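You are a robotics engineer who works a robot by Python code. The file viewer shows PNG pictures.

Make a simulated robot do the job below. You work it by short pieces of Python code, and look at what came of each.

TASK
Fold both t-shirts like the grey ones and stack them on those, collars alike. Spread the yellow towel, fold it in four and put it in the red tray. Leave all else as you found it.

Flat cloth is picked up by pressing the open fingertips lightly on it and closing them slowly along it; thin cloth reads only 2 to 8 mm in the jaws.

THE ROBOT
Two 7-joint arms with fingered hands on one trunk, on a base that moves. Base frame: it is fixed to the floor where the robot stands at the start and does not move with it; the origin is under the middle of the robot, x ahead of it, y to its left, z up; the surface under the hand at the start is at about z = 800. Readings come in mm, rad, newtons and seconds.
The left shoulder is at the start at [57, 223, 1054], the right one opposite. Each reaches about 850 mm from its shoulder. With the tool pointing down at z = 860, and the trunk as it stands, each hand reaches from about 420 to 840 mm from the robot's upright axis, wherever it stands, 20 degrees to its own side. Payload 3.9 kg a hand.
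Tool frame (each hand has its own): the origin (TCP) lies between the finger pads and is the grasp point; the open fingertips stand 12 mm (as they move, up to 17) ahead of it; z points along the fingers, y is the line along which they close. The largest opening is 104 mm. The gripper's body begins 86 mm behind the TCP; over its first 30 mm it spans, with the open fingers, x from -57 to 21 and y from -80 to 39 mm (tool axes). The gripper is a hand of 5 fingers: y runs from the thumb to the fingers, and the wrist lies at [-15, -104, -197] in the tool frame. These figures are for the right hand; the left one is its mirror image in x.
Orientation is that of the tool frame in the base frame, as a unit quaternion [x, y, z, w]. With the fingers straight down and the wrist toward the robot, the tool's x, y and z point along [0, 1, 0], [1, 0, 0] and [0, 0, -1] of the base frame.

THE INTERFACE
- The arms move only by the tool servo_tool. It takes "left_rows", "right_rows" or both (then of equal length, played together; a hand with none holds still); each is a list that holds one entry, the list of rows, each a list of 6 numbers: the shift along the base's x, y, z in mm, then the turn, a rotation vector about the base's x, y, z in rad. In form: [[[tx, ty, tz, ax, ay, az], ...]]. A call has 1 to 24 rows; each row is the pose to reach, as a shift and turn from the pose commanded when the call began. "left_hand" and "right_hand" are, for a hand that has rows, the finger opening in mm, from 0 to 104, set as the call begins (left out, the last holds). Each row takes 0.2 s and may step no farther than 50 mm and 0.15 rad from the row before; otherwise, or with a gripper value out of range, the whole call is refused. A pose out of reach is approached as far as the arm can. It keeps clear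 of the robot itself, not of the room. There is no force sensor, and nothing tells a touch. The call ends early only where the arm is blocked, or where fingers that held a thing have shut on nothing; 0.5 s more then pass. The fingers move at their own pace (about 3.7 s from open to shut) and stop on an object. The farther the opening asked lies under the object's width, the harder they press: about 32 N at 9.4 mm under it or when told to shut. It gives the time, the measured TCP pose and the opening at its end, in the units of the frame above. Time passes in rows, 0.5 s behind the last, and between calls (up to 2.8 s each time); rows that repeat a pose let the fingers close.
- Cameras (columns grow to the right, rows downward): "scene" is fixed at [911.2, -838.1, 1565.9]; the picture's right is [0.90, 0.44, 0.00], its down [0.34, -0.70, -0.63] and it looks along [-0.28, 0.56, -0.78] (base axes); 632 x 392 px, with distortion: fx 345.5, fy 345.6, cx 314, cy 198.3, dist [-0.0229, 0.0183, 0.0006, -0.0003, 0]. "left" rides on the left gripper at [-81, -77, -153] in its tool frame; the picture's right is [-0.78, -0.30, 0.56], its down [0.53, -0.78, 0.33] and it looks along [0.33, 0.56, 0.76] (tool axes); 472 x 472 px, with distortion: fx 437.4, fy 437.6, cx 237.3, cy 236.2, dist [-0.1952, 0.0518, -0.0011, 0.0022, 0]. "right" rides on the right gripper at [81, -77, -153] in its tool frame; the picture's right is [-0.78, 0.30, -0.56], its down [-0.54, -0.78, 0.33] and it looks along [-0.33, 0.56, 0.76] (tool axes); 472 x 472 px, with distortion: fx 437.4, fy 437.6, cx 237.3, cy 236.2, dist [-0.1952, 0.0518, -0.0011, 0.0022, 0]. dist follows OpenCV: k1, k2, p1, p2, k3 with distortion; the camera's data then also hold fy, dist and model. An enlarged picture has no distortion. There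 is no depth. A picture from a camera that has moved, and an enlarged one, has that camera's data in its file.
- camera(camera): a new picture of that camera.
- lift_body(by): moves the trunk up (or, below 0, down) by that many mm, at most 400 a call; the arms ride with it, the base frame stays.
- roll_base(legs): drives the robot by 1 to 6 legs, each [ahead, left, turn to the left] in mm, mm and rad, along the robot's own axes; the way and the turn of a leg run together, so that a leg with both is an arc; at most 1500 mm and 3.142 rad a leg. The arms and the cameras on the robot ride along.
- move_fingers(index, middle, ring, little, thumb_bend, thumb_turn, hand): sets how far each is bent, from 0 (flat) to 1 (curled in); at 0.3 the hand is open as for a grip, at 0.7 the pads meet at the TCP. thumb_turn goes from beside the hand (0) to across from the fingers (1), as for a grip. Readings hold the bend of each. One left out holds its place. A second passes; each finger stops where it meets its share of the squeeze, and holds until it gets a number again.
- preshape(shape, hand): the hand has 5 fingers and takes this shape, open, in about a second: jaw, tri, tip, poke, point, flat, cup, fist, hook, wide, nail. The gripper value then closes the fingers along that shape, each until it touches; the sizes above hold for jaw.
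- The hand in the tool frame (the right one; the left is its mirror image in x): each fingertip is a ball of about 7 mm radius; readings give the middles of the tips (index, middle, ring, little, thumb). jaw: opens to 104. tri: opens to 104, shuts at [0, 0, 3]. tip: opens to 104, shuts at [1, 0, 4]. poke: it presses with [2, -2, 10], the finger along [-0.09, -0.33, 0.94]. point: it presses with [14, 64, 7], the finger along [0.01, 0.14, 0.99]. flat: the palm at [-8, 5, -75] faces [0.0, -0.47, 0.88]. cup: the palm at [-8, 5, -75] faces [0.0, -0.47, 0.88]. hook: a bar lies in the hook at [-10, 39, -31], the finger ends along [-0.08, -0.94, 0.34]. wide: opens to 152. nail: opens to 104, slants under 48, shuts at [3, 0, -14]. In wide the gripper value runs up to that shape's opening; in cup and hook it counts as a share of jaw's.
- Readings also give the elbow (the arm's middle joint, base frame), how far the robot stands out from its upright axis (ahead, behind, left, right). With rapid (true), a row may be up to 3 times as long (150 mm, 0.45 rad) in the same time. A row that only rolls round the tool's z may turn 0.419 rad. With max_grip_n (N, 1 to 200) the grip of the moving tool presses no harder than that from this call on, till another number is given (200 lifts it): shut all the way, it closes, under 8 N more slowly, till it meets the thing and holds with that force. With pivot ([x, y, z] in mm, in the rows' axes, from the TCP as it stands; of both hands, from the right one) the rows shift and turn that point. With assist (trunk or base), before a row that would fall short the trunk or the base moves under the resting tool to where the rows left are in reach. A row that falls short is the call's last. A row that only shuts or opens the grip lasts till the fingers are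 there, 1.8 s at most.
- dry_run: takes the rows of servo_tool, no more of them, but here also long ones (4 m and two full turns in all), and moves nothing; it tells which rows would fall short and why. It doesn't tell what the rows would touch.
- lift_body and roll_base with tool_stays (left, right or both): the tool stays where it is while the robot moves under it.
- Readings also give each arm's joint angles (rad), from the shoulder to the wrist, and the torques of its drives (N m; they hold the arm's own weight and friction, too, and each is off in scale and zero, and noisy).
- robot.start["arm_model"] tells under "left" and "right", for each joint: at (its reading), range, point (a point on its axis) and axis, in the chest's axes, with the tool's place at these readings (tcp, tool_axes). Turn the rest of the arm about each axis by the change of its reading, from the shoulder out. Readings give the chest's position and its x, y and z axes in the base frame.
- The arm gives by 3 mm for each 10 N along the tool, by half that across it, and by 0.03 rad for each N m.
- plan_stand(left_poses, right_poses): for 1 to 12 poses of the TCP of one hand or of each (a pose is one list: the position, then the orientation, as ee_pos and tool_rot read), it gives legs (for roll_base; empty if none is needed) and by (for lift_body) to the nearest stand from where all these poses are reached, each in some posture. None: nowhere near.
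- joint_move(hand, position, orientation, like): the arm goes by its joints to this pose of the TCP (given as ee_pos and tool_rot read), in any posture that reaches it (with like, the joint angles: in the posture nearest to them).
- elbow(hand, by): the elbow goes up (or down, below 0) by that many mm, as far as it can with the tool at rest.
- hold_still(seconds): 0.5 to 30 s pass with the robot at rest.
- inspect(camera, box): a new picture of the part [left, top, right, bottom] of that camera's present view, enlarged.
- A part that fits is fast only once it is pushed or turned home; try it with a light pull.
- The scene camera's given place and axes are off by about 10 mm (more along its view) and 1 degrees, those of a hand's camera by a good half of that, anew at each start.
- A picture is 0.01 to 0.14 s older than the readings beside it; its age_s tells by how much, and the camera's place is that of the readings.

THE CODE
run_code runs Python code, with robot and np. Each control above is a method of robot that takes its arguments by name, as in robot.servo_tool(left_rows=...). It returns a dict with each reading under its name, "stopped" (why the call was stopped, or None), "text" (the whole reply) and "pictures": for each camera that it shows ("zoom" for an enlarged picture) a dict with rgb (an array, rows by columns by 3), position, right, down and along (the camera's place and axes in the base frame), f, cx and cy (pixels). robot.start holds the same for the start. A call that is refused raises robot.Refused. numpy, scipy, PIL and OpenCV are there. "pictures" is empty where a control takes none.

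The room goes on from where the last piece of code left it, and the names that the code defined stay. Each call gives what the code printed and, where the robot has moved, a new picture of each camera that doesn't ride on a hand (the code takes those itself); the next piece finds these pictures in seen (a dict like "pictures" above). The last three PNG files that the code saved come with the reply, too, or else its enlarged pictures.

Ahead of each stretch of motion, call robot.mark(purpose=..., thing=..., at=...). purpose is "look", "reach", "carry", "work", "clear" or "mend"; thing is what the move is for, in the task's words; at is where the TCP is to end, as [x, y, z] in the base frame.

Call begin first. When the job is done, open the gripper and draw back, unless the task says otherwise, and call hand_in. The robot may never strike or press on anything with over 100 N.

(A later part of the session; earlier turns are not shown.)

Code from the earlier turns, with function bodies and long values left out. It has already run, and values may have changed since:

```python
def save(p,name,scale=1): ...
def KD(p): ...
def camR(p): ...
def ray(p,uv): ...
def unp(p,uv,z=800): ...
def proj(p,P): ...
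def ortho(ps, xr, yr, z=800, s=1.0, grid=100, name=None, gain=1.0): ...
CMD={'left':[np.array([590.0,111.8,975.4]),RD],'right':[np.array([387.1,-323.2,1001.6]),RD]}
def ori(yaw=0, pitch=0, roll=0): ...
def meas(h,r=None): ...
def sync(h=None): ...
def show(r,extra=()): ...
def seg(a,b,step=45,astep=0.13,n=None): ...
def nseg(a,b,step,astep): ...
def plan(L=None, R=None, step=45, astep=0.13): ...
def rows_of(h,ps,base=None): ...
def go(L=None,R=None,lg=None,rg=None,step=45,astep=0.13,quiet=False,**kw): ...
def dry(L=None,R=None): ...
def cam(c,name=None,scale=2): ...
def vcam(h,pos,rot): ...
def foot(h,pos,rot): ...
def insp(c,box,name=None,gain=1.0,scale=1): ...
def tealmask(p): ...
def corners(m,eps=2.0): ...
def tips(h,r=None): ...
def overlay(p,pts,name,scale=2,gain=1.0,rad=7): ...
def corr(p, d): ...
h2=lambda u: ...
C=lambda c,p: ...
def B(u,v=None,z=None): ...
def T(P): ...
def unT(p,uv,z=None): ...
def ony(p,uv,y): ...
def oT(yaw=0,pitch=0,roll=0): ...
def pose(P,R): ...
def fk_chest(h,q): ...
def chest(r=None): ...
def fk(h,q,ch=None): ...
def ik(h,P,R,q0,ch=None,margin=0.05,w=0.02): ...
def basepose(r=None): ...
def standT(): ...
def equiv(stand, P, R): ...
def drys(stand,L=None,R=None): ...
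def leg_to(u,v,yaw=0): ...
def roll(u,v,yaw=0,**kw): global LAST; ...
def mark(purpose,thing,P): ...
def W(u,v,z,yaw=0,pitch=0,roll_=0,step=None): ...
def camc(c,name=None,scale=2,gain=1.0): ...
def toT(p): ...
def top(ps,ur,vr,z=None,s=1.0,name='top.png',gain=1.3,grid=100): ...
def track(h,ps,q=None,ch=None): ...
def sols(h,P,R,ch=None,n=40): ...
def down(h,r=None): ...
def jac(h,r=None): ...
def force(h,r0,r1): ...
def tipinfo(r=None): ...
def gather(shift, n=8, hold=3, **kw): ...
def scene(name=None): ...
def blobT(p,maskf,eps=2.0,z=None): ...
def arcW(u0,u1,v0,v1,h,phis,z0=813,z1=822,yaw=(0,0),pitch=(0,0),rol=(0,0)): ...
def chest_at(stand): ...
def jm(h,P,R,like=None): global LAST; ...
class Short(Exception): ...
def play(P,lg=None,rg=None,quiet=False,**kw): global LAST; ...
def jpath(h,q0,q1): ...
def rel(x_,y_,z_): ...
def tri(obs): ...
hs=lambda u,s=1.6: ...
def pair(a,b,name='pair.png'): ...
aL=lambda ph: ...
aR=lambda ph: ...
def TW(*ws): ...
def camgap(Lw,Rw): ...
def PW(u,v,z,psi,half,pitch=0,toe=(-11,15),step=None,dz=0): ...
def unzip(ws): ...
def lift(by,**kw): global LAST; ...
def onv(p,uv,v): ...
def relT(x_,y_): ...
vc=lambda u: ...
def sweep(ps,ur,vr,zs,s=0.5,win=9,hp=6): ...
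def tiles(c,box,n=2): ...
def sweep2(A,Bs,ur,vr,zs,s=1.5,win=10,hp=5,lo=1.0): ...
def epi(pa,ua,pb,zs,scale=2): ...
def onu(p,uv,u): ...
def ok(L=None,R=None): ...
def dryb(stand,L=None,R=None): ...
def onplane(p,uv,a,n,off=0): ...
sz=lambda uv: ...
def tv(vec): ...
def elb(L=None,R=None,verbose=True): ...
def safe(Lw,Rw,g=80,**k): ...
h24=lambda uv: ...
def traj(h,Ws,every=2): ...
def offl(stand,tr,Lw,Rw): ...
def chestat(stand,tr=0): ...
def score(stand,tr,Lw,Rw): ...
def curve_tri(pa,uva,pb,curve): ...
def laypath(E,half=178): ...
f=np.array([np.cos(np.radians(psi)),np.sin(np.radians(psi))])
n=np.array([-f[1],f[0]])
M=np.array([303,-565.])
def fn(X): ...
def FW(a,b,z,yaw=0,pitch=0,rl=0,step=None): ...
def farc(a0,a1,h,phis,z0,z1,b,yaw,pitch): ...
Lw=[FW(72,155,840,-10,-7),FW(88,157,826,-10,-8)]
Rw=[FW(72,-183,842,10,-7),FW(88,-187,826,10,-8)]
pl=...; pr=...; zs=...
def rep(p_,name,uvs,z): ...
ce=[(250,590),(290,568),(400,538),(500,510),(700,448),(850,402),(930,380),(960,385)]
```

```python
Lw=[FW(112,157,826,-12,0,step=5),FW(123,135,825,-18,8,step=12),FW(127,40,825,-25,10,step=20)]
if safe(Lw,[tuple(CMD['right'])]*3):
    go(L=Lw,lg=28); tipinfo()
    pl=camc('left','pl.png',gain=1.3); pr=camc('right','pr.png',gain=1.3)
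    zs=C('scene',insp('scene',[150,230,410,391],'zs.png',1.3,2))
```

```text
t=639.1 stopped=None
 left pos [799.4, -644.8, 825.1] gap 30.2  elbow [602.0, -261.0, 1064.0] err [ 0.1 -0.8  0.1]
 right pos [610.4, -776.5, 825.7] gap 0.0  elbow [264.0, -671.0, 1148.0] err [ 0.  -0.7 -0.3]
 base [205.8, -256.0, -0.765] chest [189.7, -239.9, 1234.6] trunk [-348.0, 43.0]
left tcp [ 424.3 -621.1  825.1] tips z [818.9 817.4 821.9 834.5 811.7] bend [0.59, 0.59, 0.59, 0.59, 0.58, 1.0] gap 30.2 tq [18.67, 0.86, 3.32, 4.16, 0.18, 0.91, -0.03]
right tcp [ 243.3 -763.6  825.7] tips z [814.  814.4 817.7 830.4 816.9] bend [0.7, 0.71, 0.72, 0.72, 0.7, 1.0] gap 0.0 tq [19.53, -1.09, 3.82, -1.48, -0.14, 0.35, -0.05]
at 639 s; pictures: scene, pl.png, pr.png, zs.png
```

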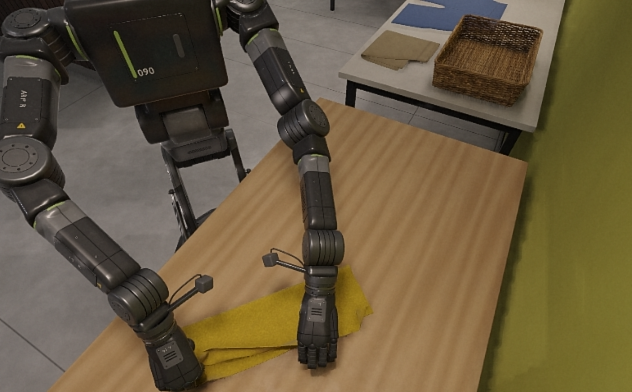

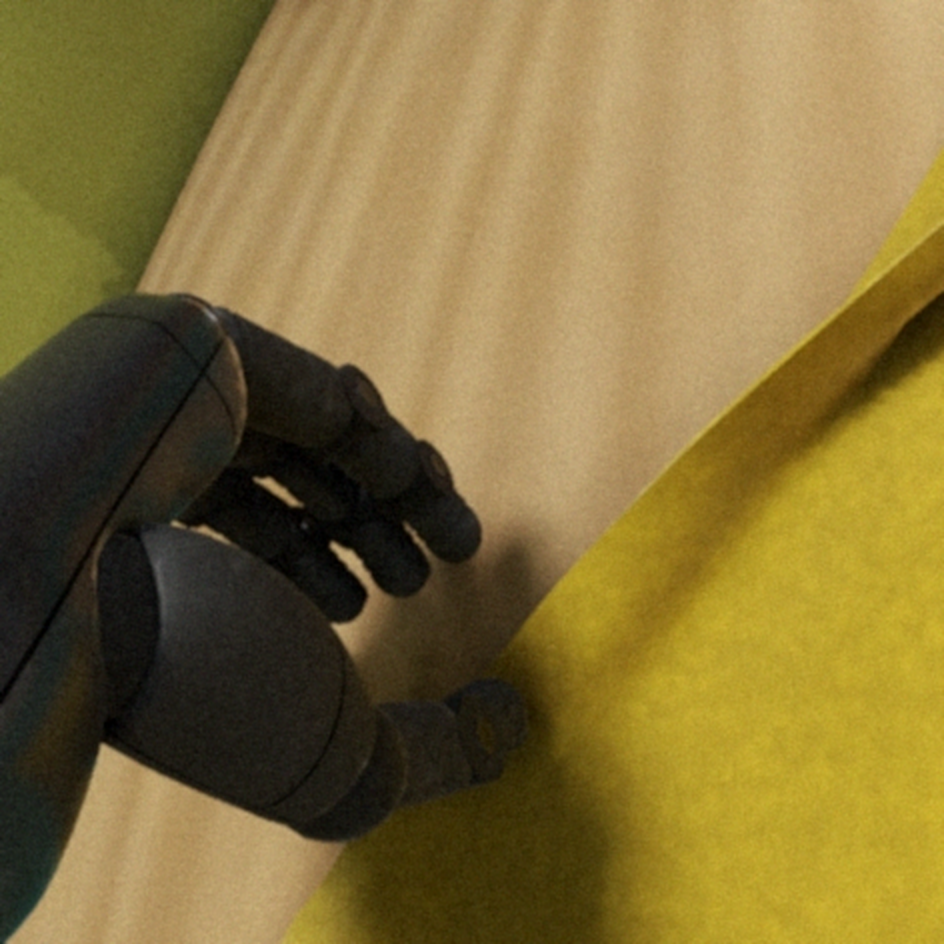

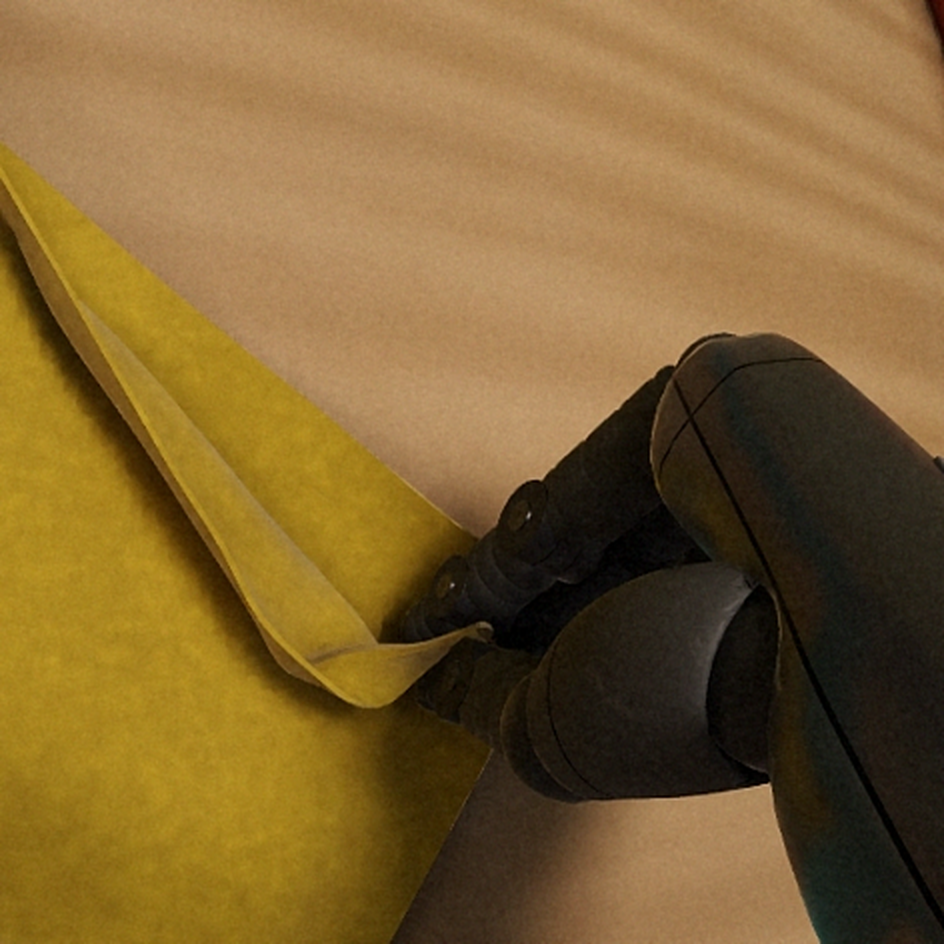

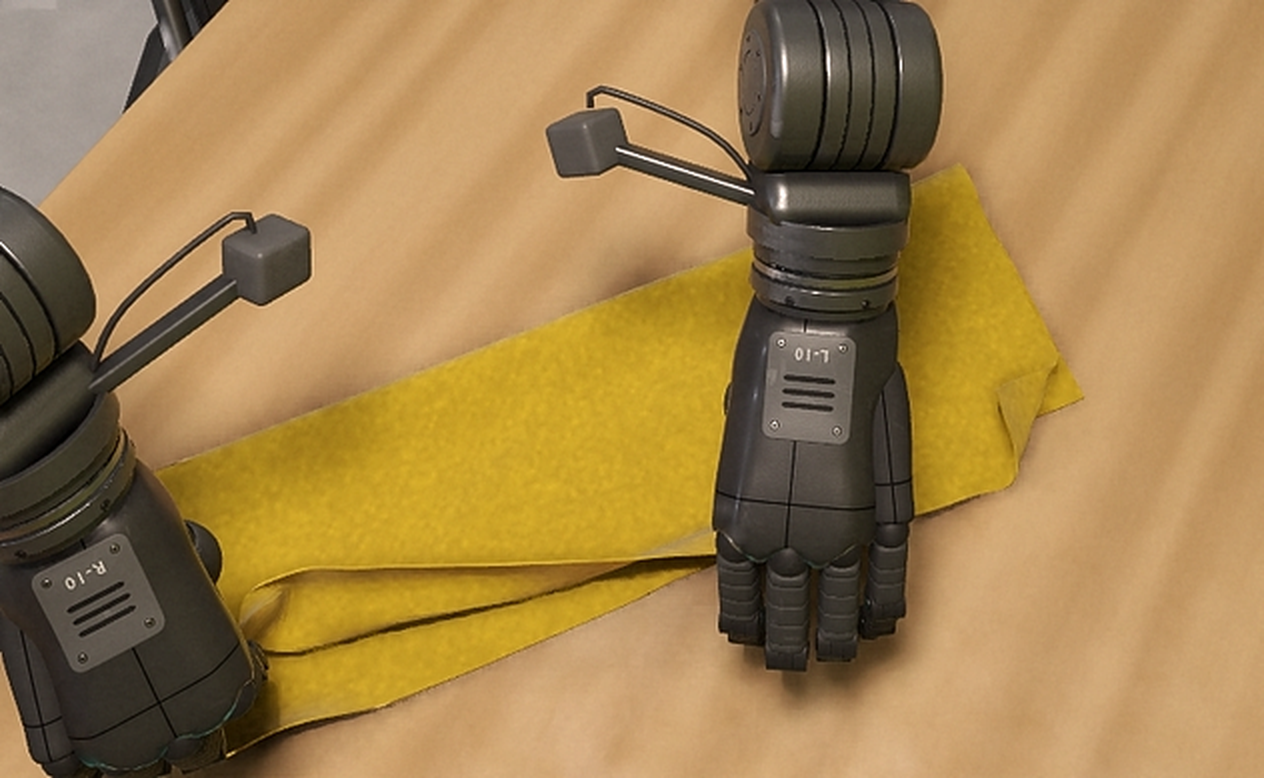

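```python
rep(zs,'crease',[(170,462),(350,394),(600,300),(745,247),(958,166)],808)
rep(zs,'upper edge L',[(1015,487),(915,515)],805)
rep(zs,'lower corner C, edge',[(1083,398),(1040,414)],802)
rep(zs,'dog-ear',[(1057,360),(1000,383),(1018,470)],810)
rep(zs,'bend',[(290,653),(450,612),(600,575)],808)
rep(zs,'far',[(240,752),(400,700),(650,595)],802)
zd=C('scene',insp('scene',[335,280,385,330],'zd.png',1.3,2))
```

```text
crease [(-14.5, -207.1), (-19.0, -123.1), (-25.4, 0.9), (-28.5, 76.7), (-35.1, 194.9)]
upper edge L [(124.1, 156.8), (120.6, 109.1)]
lower corner C, edge [(95.8, 204.8), (96.1, 182.3)]
dog-ear [(77.4, 198.8), (78.8, 168.7), (118.9, 160.1)]
bend [(86.4, -166.3), (92.7, -97.9), (99.5, -32.1)]
far [(116.2, -192.8), (118.6, -125.8), (113.1, -13.6)]
at 639 s; pictures: zd.png
```

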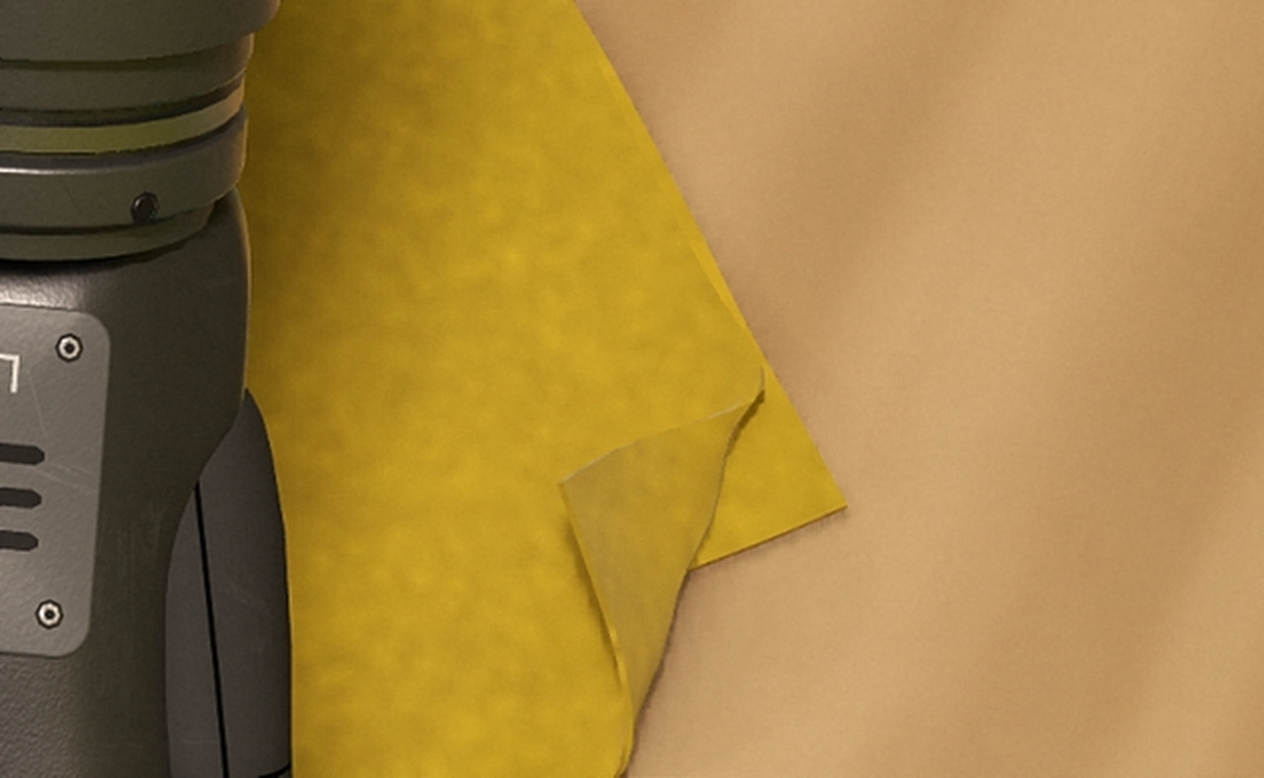

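```python
Lw=[FW(122,60,850,-25,8),FW(105,130,872,-15,3),FW(92,180,872,0,0)]
Rw=[FW(80,-189,830,12,5,step=4),FW(70,-160,833,16,14,step=15),FW(70,-72,831,18,15,step=25)]
if safe(Lw,Rw):
    go(L=Lw,R=Rw,lg=34,rg=60); tipinfo()
    pl=camc('left','pl.png',gain=1.3); pr=camc('right','pr.png',gain=1.3)
    zs=C('scene',insp('scene',[150,230,410,391],'zs.png',1.3,2))
```

```text
t=643.5 stopped=None
 left pos [874.7, -520.0, 872.6] gap 35.6  elbow [647.0, -178.0, 1075.0] err [0.4 0.7 0.6]
 right pos [679.3, -682.2, 830.8] gap 60.1  elbow [262.0, -662.0, 1122.0] err [-0.3 -0.1 -0.2]
 base [205.8, -256.0, -0.765] chest [190.0, -239.2, 1234.2] trunk [-348.0, 43.0]
left tcp [ 492.2 -492.1  872.6] tips z [861.1 862.1 865.3 878.1 863.5] bend [0.57, 0.57, 0.57, 0.57, 0.56, 1.0] gap 35.6 tq [18.35, 2.75, 4.66, 3.25, -0.19, 0.77, -0.06]
right tcp [ 306.6 -665.4  830.8] tips z [829.8 830.6 833.9 845.5 811.2] bend [0.46, 0.47, 0.47, 0.47, 0.48, 1.0] gap 60.1 tq [18.58, -1.87, 5.39, 0.03, -0.56, 0.01, 0.0]
at 644 s; pictures: scene, pl.png, pr.png, zs.png
```

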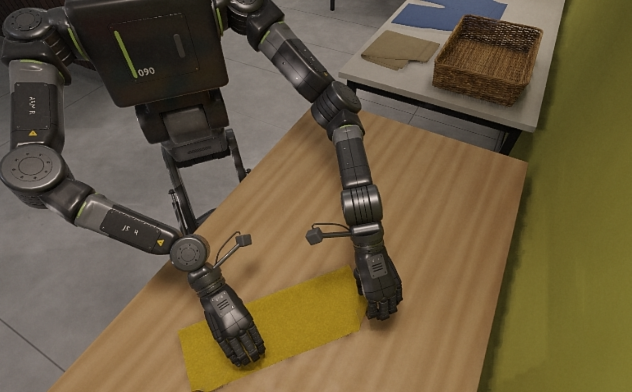

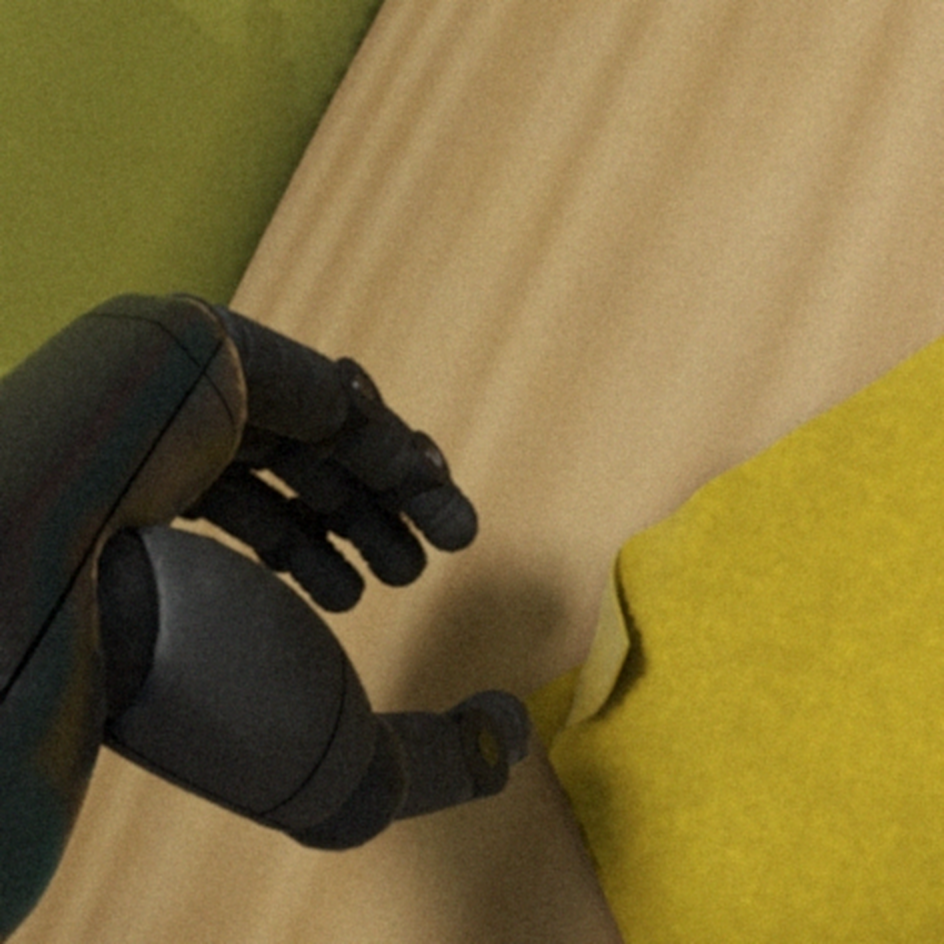

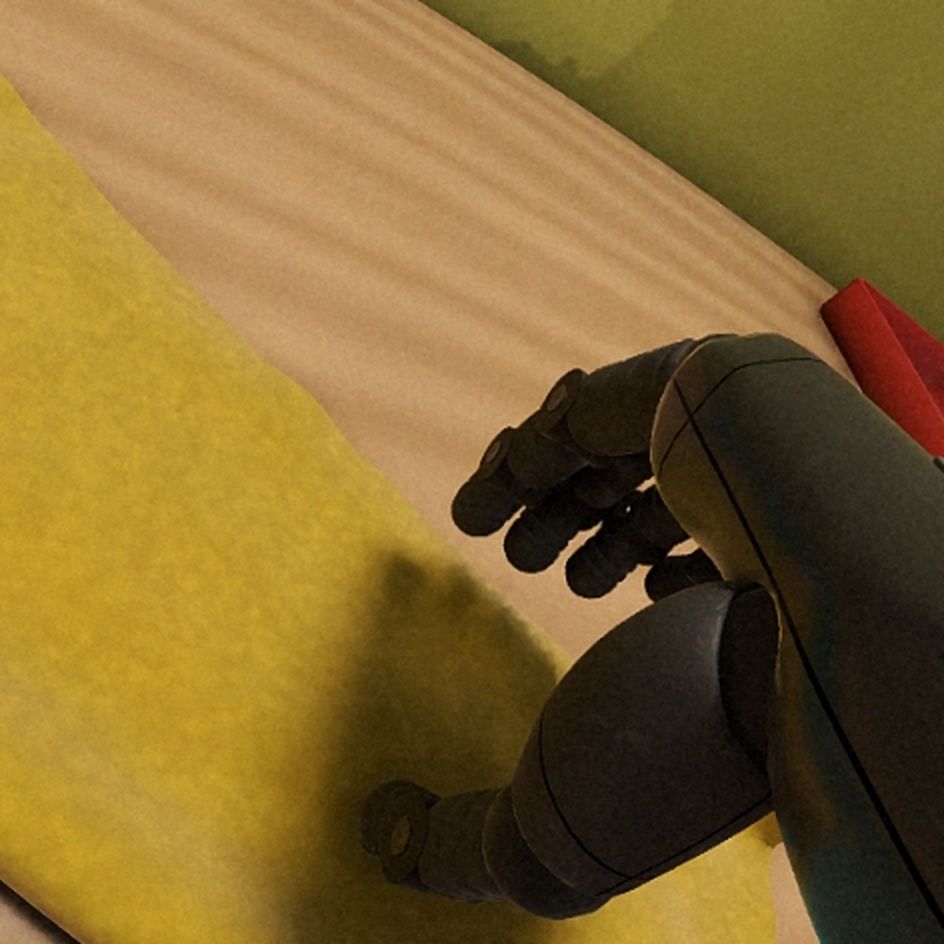

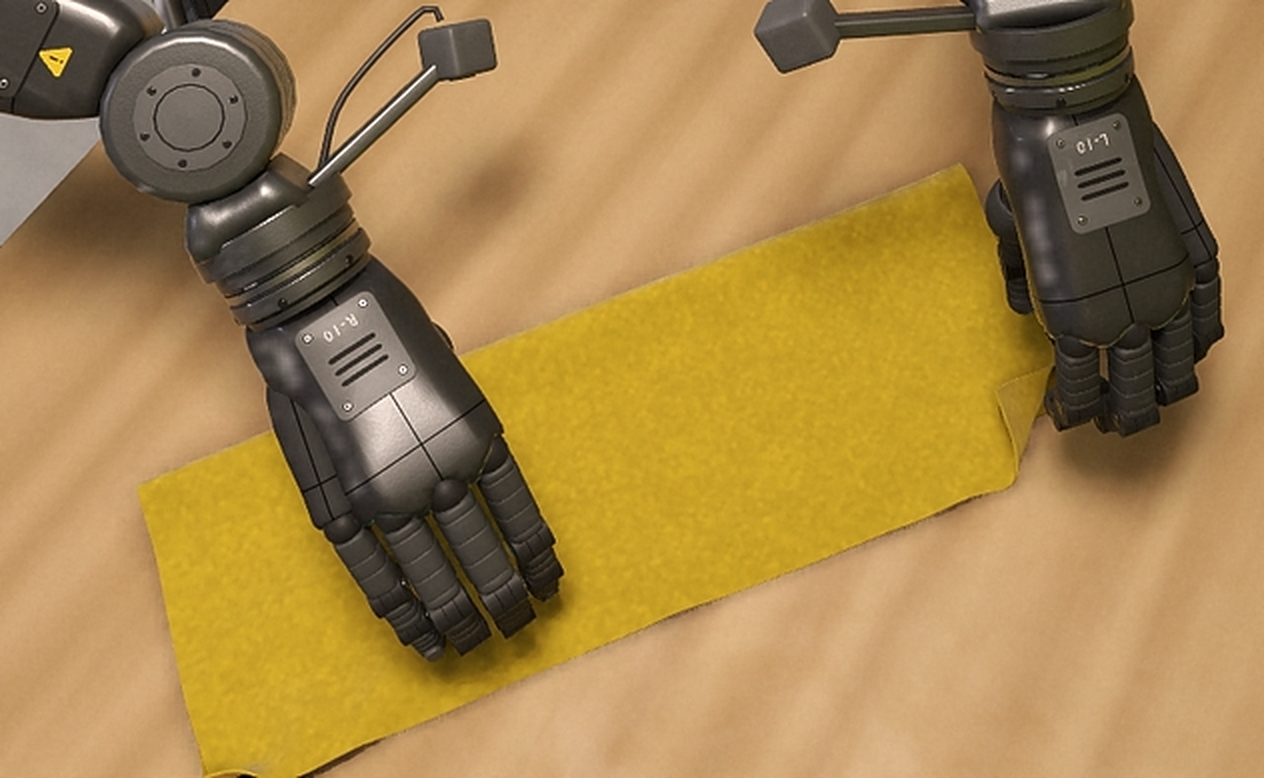

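```python
rep(zs,'crease',[(138,487),(270,435),(470,355),(600,300),(800,226),(958,166)],808)
rep(zs,'upper edge',[(300,776),(400,733),(550,672),(700,605),(850,548),(1010,487)],805)
rep(zs,'right side',[(150,540),(180,680),(203,772)],804)
X=tri([(pl,h2((628,645))),(zs,h2((999,386)))]); print('tip',fn(X[0]),X)
print('ends',fn(unT(pl,h2((620,550)),807)),fn(unT(pl,h2((570,725)),809)),fn(unT(pl,h2((550,755)),806)))
za=C('scene',insp('scene',[165,355,235,391],'za.png',1.4,2))
zl=C('left',insp('left',[240,250,380,390],'zl.png',1.4,2))
```

```text
crease [(-7.7, -222.1), (-11.8, -161.6), (-19.0, -65.4), (-25.4, 0.9), (-30.2, 106.5), (-35.1, 194.9)]
upper edge [(134.3, -169.7), (132.0, -127.6), (129.8, -62.6), (125.2, 6.0), (124.3, 76.3), (123.3, 154.6)]
right side [(16.5, -220.1), (80.2, -213.2), (119.3, -207.8)]
tip [ 86.  162.5] (array([ 475.6, -501.8,  827.1]), [1.1, 1.1])
ends [119.4 159. ] [ 80.8 191.2] [ 76.8 201.3]
at 644 s; pictures: za.png, zl.png
```

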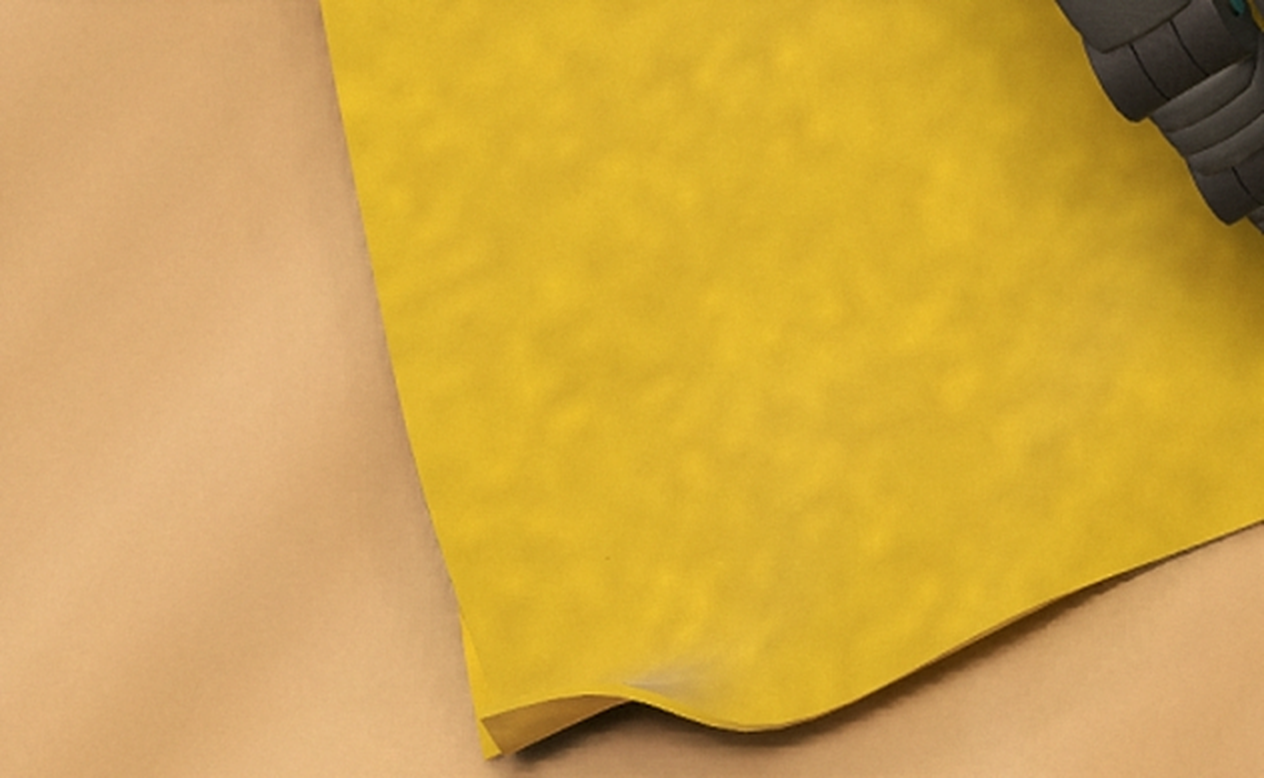

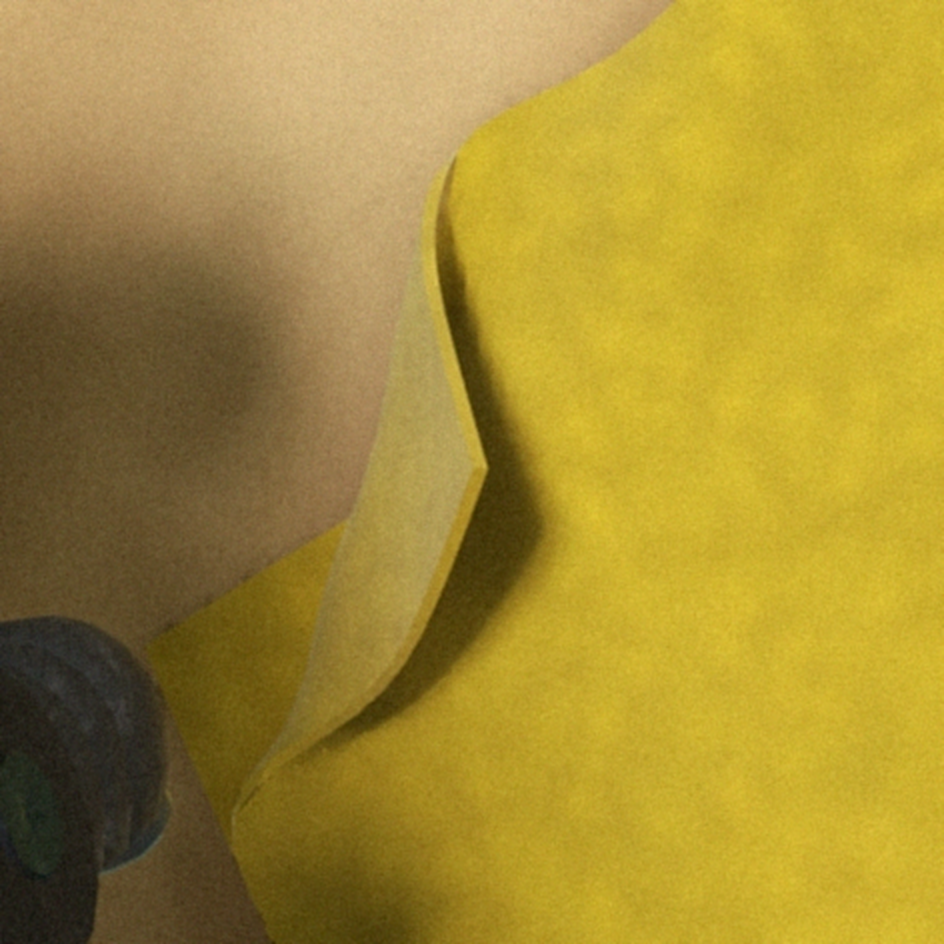

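```python
Lw=[FW(93,172,858,42,0),FW(93,172,823,42,0,step=14)]
Rw=[FW(50,-150,885,15,8),FW(40,-185,915,12,5)]
traj('left',Lw)
if safe(Lw,Rw):
    mark('mend','yellow towel: set the loose corner on the one below',(*(M+86*f+194*n),826))
    go(L=Lw,R=Rw,rg=38,step=30,quiet=True)
    pa=camc('left','pa.png',gain=1.3)
    Lp=[FW(93+2*t,172+2*t,823+3*t,42,0) for t in np.linspace(0.15,1,6)]
    play({'left':Lp+Lp[-1:]*3},lg=0); tipinfo()
    zl=C('left',insp('left',[150,220,330,400],'zl.png',1.6,2))
```

```text
[ 491. -494.  870.] [ 0.97  0.45 -0.83  0.99  0.59 -1.01  0.49] 1071
[ 490. -496.  865.] [ 0.97  0.4  -0.83  0.98  0.41 -1.12  0.8 ] 1067
[ 488. -498.  860.] [ 0.98  0.32 -0.83  0.91  0.27 -1.22  1.05] 1068
[ 487. -499.  846.] [ 1.    0.26 -0.84  0.82  0.21 -1.24  1.17] 1068
[ 487. -499.  823.] [ 0.99  0.24 -0.85  0.74  0.2  -1.17  1.18] 1064
t=650.4 stopped=None
 left pos [871.6, -526.4, 826.5] gap 0.0  elbow [614.0, -244.0, 1065.0] err [-0.5  0.7  0.5]
 right pos [578.2, -740.7, 915.9] gap 38.2  elbow [183.0, -731.0, 1204.0] err [ 0.1 -0.5  0.9]
 base [205.8, -256.0, -0.765] chest [189.3, -239.9, 1234.3] trunk [-348.0, 43.0]
left tcp [ 489.5 -498.6  826.5] tips z [816.3 817.  820.  831.8 817.7] bend [0.71, 0.72, 0.72, 0.72, 0.72, 1.0] gap 0.0 tq [18.38, 1.09, 3.15, 3.47, -0.67, 0.42, 0.02]
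right tcp [ 209.1 -729.7  915.9] tips z [907.9 907.8 911.4 923.2 903.7] bend [0.56, 0.55, 0.55, 0.55, 0.55, 1.0] gap 38.2 tq [17.83, -1.04, 6.22, -0.8, -0.48, 0.18, -0.05]
at 650 s; pictures: scene, pa.png, zl.png
```

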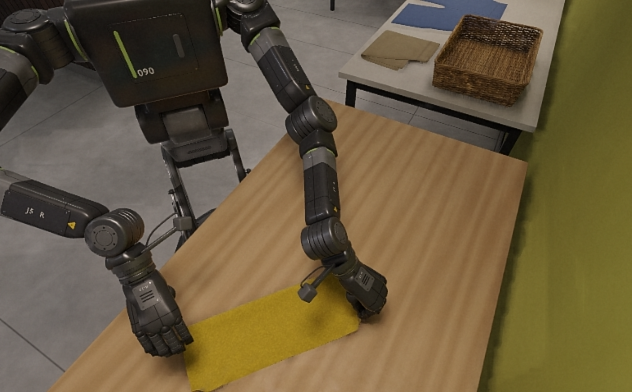

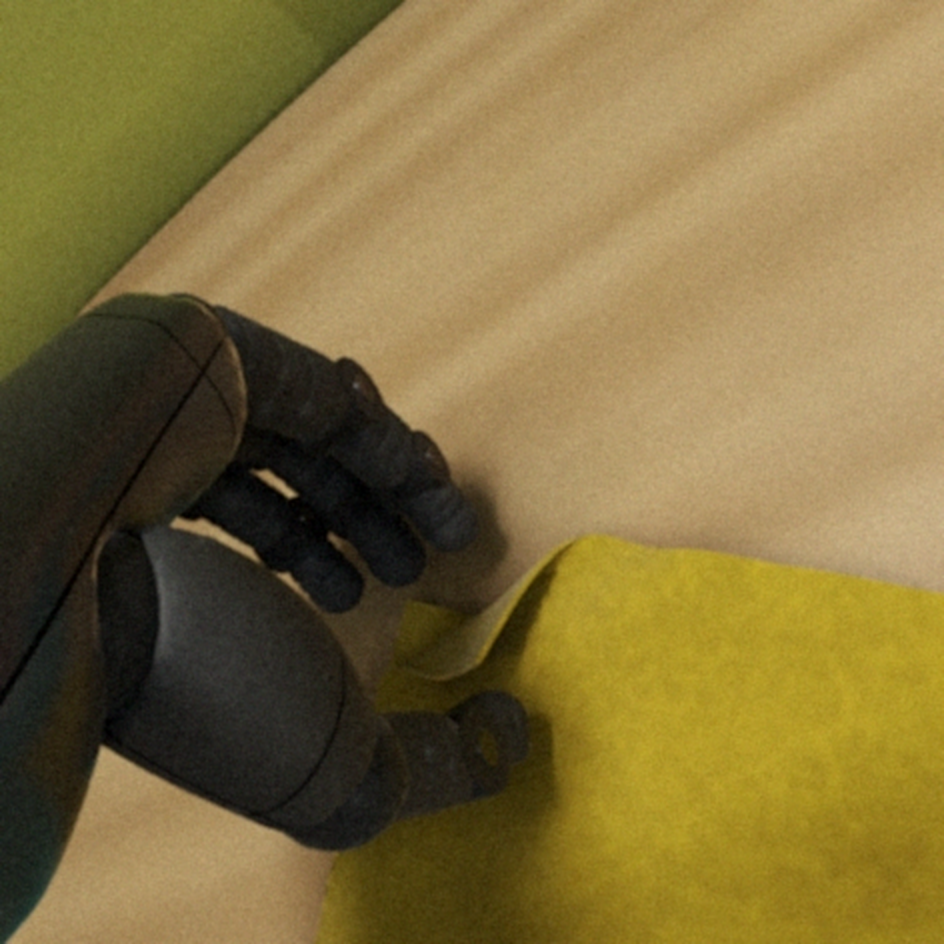

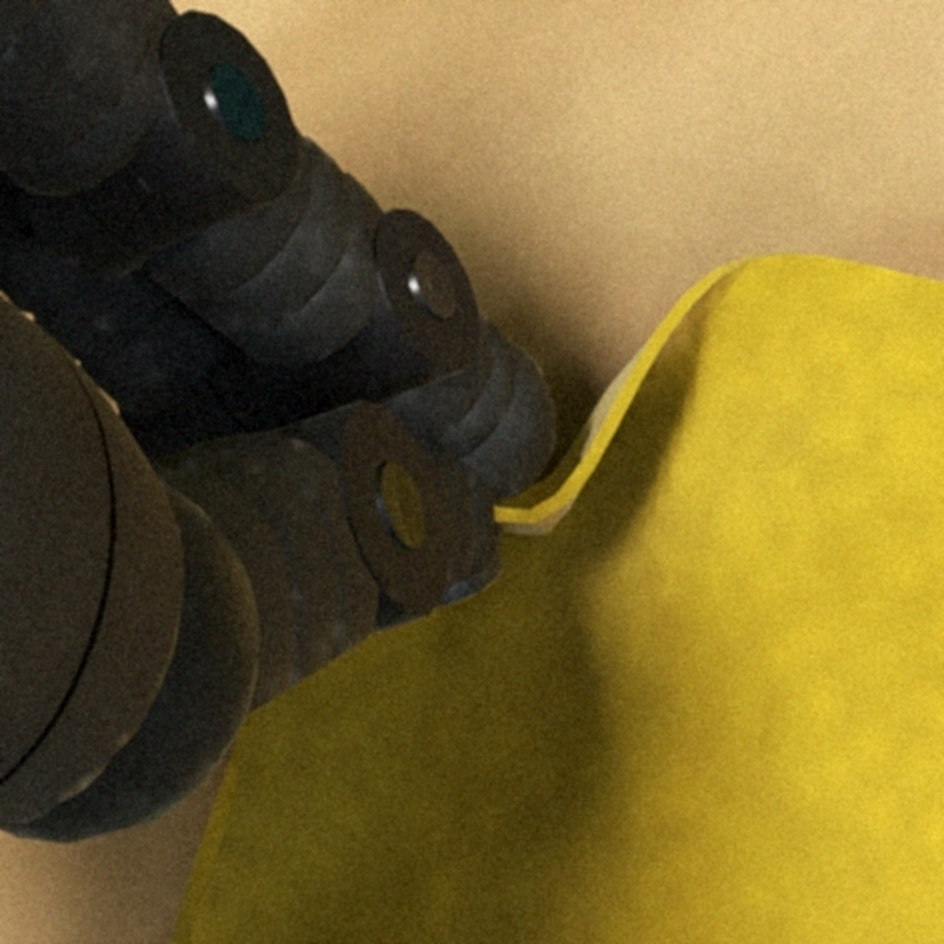

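```python
Lw=[FW(100,183,858,36,0),FW(70,188,875,30,0),FW(72,191,855,28,0),FW(90,195,826,28,0)]
if safe(Lw,[tuple(CMD['right'])]*4):
    go(L=Lw,step=15)
    pl=camc('left','pl.png',gain=1.3)
    zs=C('scene',insp('scene',[150,230,410,391],'zs.png',1.3,2))
```

```text
t=653.1 stopped=None
 left pos [883.0, -508.1, 826.5] gap 0.0  elbow [628.0, -204.0, 1059.0] err [-0.6  0.6  0.5]
 right pos [578.4, -740.5, 915.9] gap 38.2  elbow [183.0, -730.0, 1204.0] err [ 0.3 -0.3  0.9]
 base [205.8, -256.0, -0.765] chest [189.5, -239.7, 1234.6] trunk [-348.0, 43.0]
at 653 s; pictures: scene, pl.png, zs.png
```

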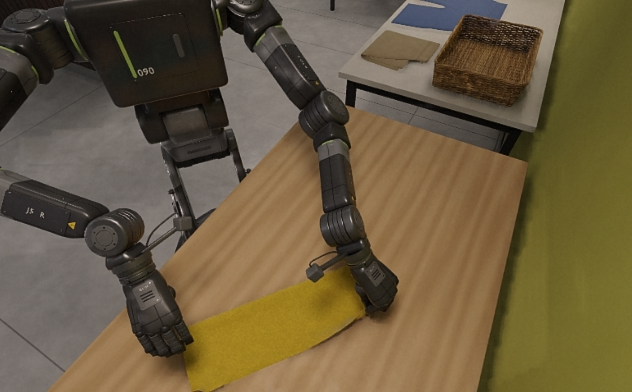

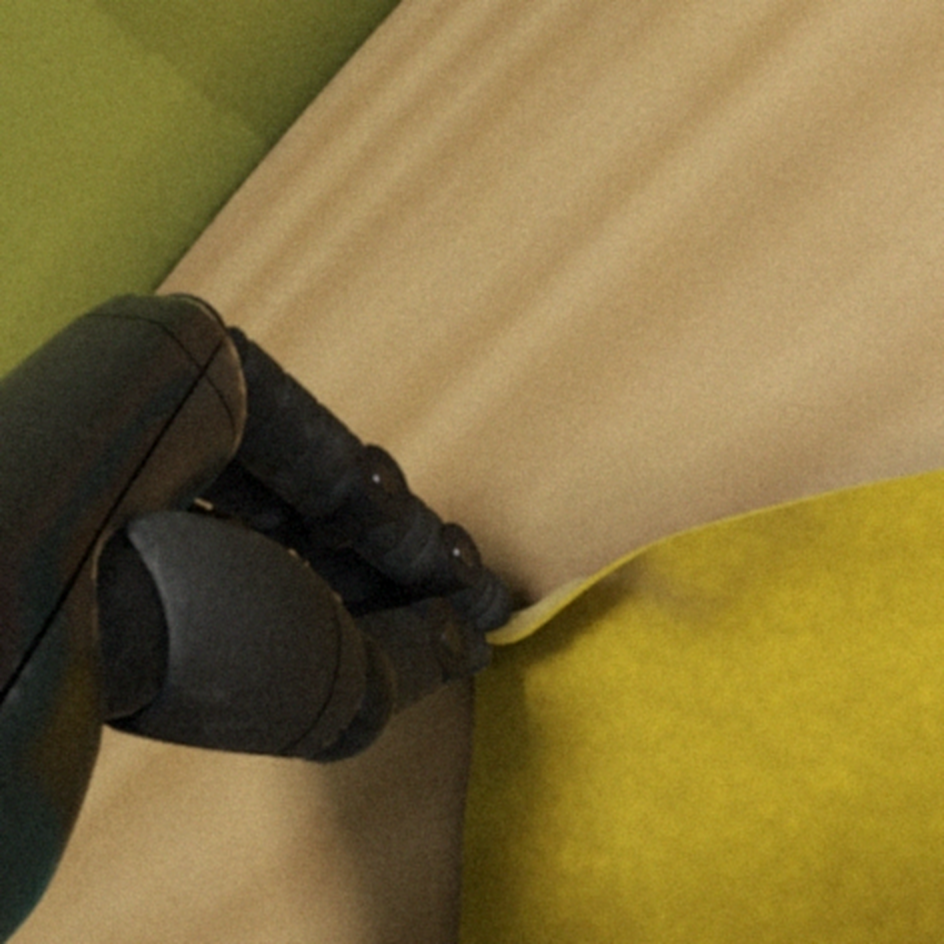

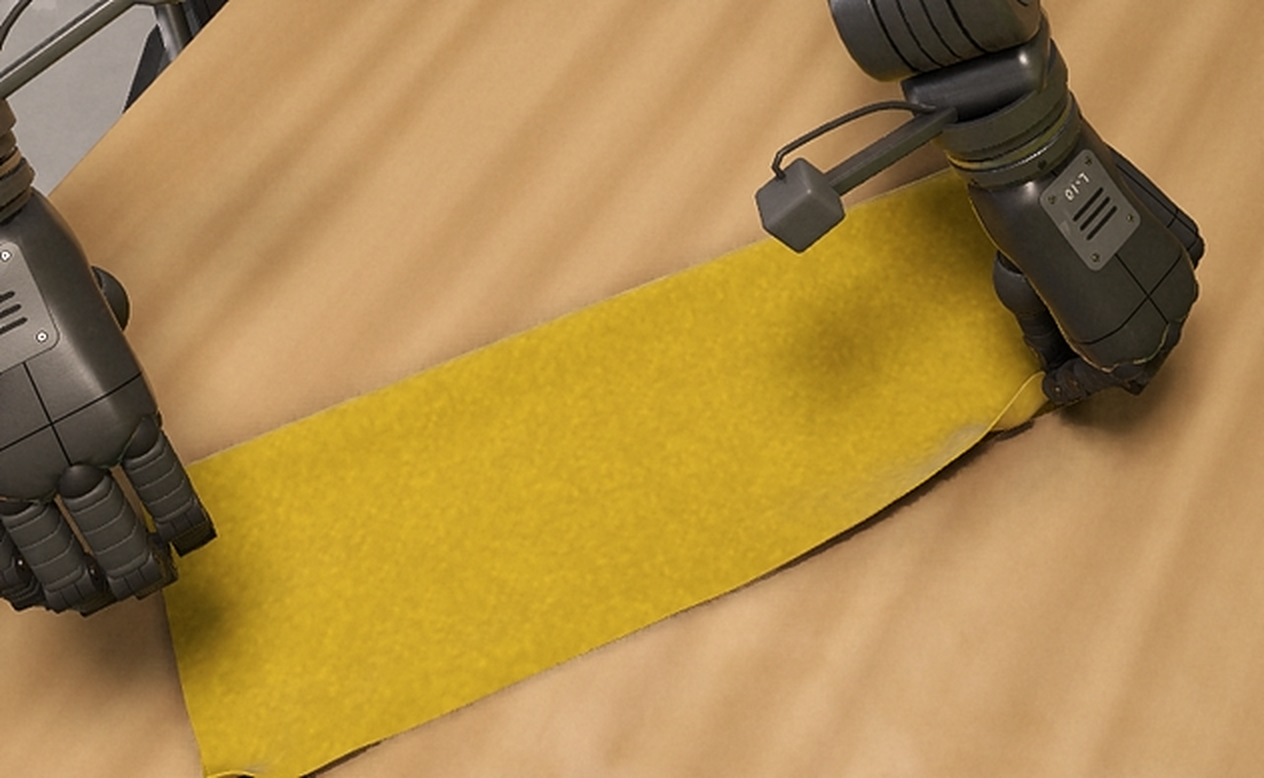

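```python
Lw=[FW(112,200,824,22,6,step=5),FW(135,205,824,18,10,step=12),FW(115,200,900,10,8,step=35)]
if safe(Lw,[tuple(CMD['right'])]*3):
    go(L=Lw,lg=30)
    pl=camc('left','pl.png',gain=1.3); pr=camc('right','pr.png',gain=1.3)
    zs=C('scene',insp('scene',[150,230,410,391],'zs.png',1.3,2))
```

```text
t=655.6 stopped=None
 left pos [904.4, -522.0, 900.0] gap 31.0  elbow [652.0, -170.0, 1081.0] err [-0.3  1.   0. ]
 right pos [578.5, -740.6, 915.8] gap 38.2  elbow [183.0, -731.0, 1203.0] err [ 0.4 -0.4  0.8]
 base [205.8, -256.0, -0.765] chest [189.7, -239.5, 1234.0] trunk [-348.0, 43.0]
at 656 s; pictures: scene, pl.png, pr.png, zs.png
```

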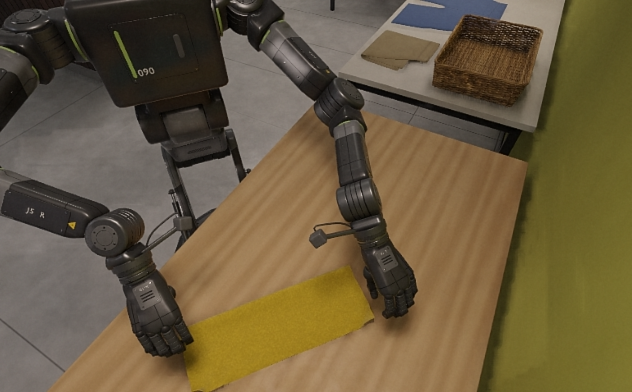

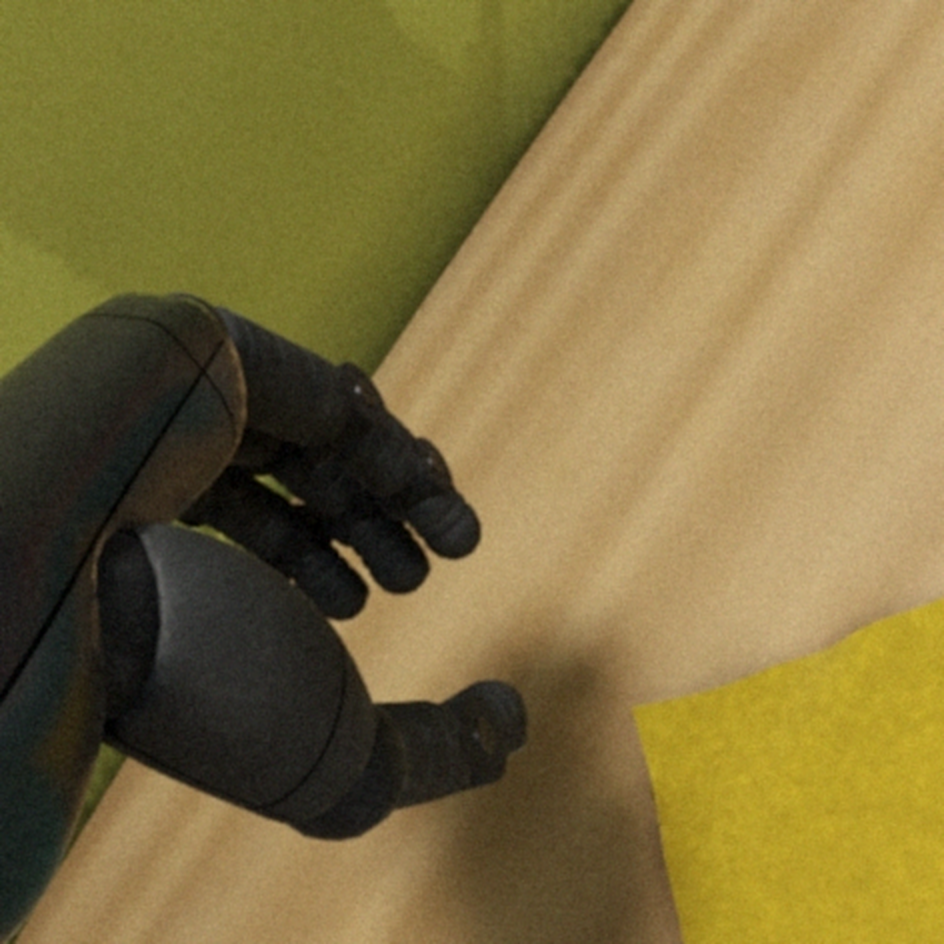

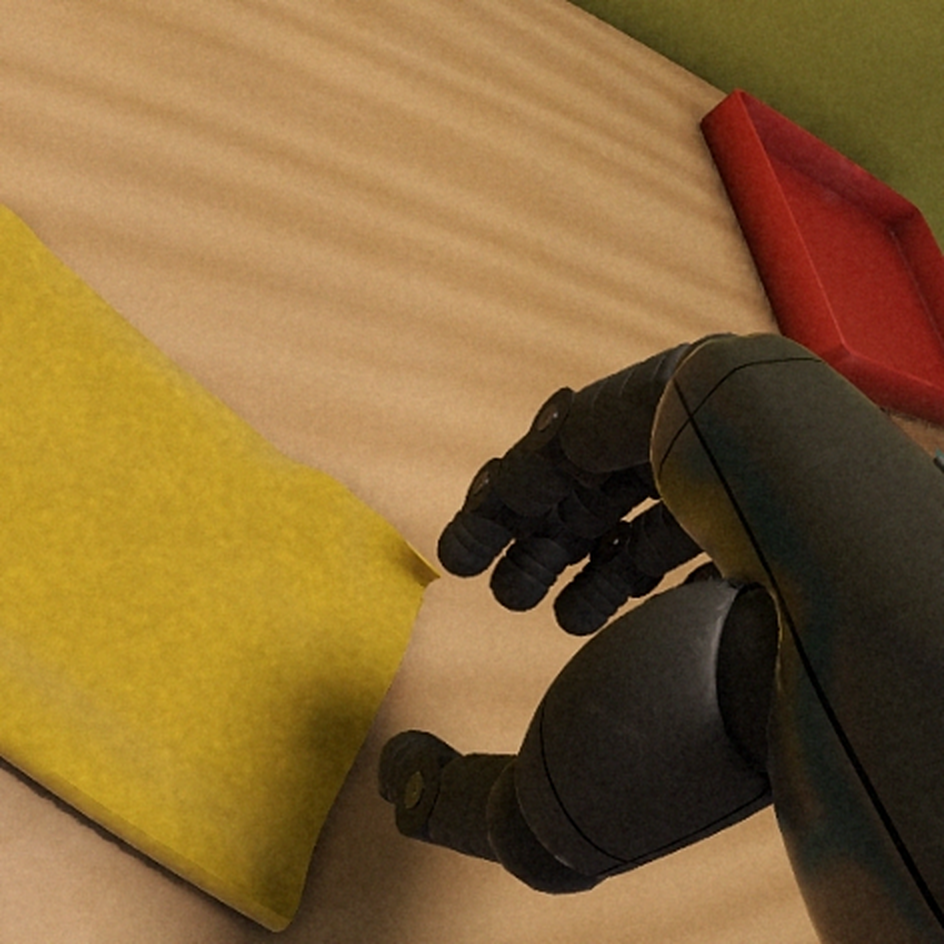

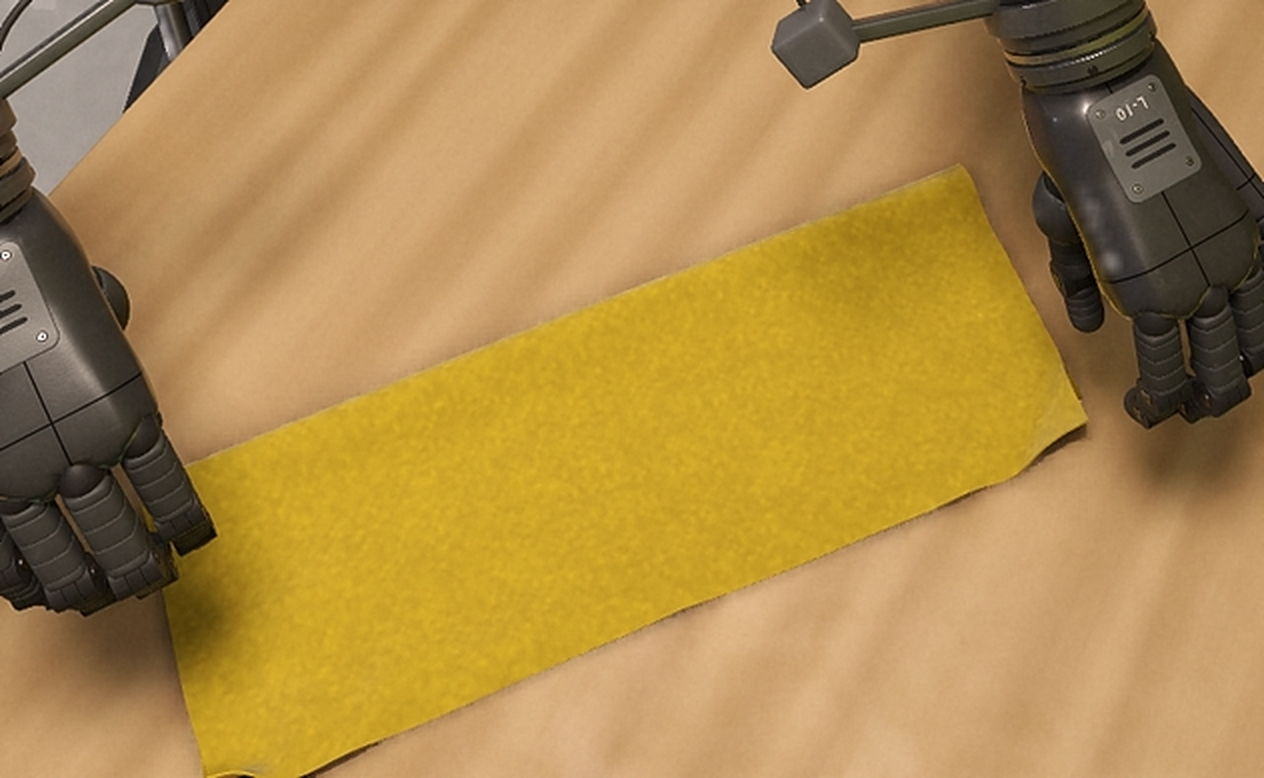

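```python
cl_=np.ravel(unT(zs,h2((958,166)),808)); dl_=np.ravel(unT(zs,h2((1087,423)),808))
cr_=np.ravel(unT(pr,h2((285,932)),806)); ar_=np.ravel(unT(pr,h2((438,577)),803))
for nm,X in (('crease L',cl_),('open L',dl_),('open L (hand)',unT(pl,h2((636,706)),808)),('crease R',cr_),('open R',ar_),('side R',unT(pr,h2((350,770)),805))): print(nm,np.ravel(X).round(),fn(X))
top([zs],(50,620),(-880,-300),s=1.4,grid=50)
```

```text
crease L [ 407. -397.  808.] [-35.1 194.9]
open L [ 518. -490.  808.] [109.1 199.7]
open L (hand) [ 528. -495.  808.] [120.5 202.8]
crease R [ 149. -728.  806.] [  -4.9 -224.4]
open R [ 266. -810.  803.] [ 136.6 -206.9]
side R [ 196. -759.  805.] [  50.6 -215.9]
at 656 s; pictures: top.png
```

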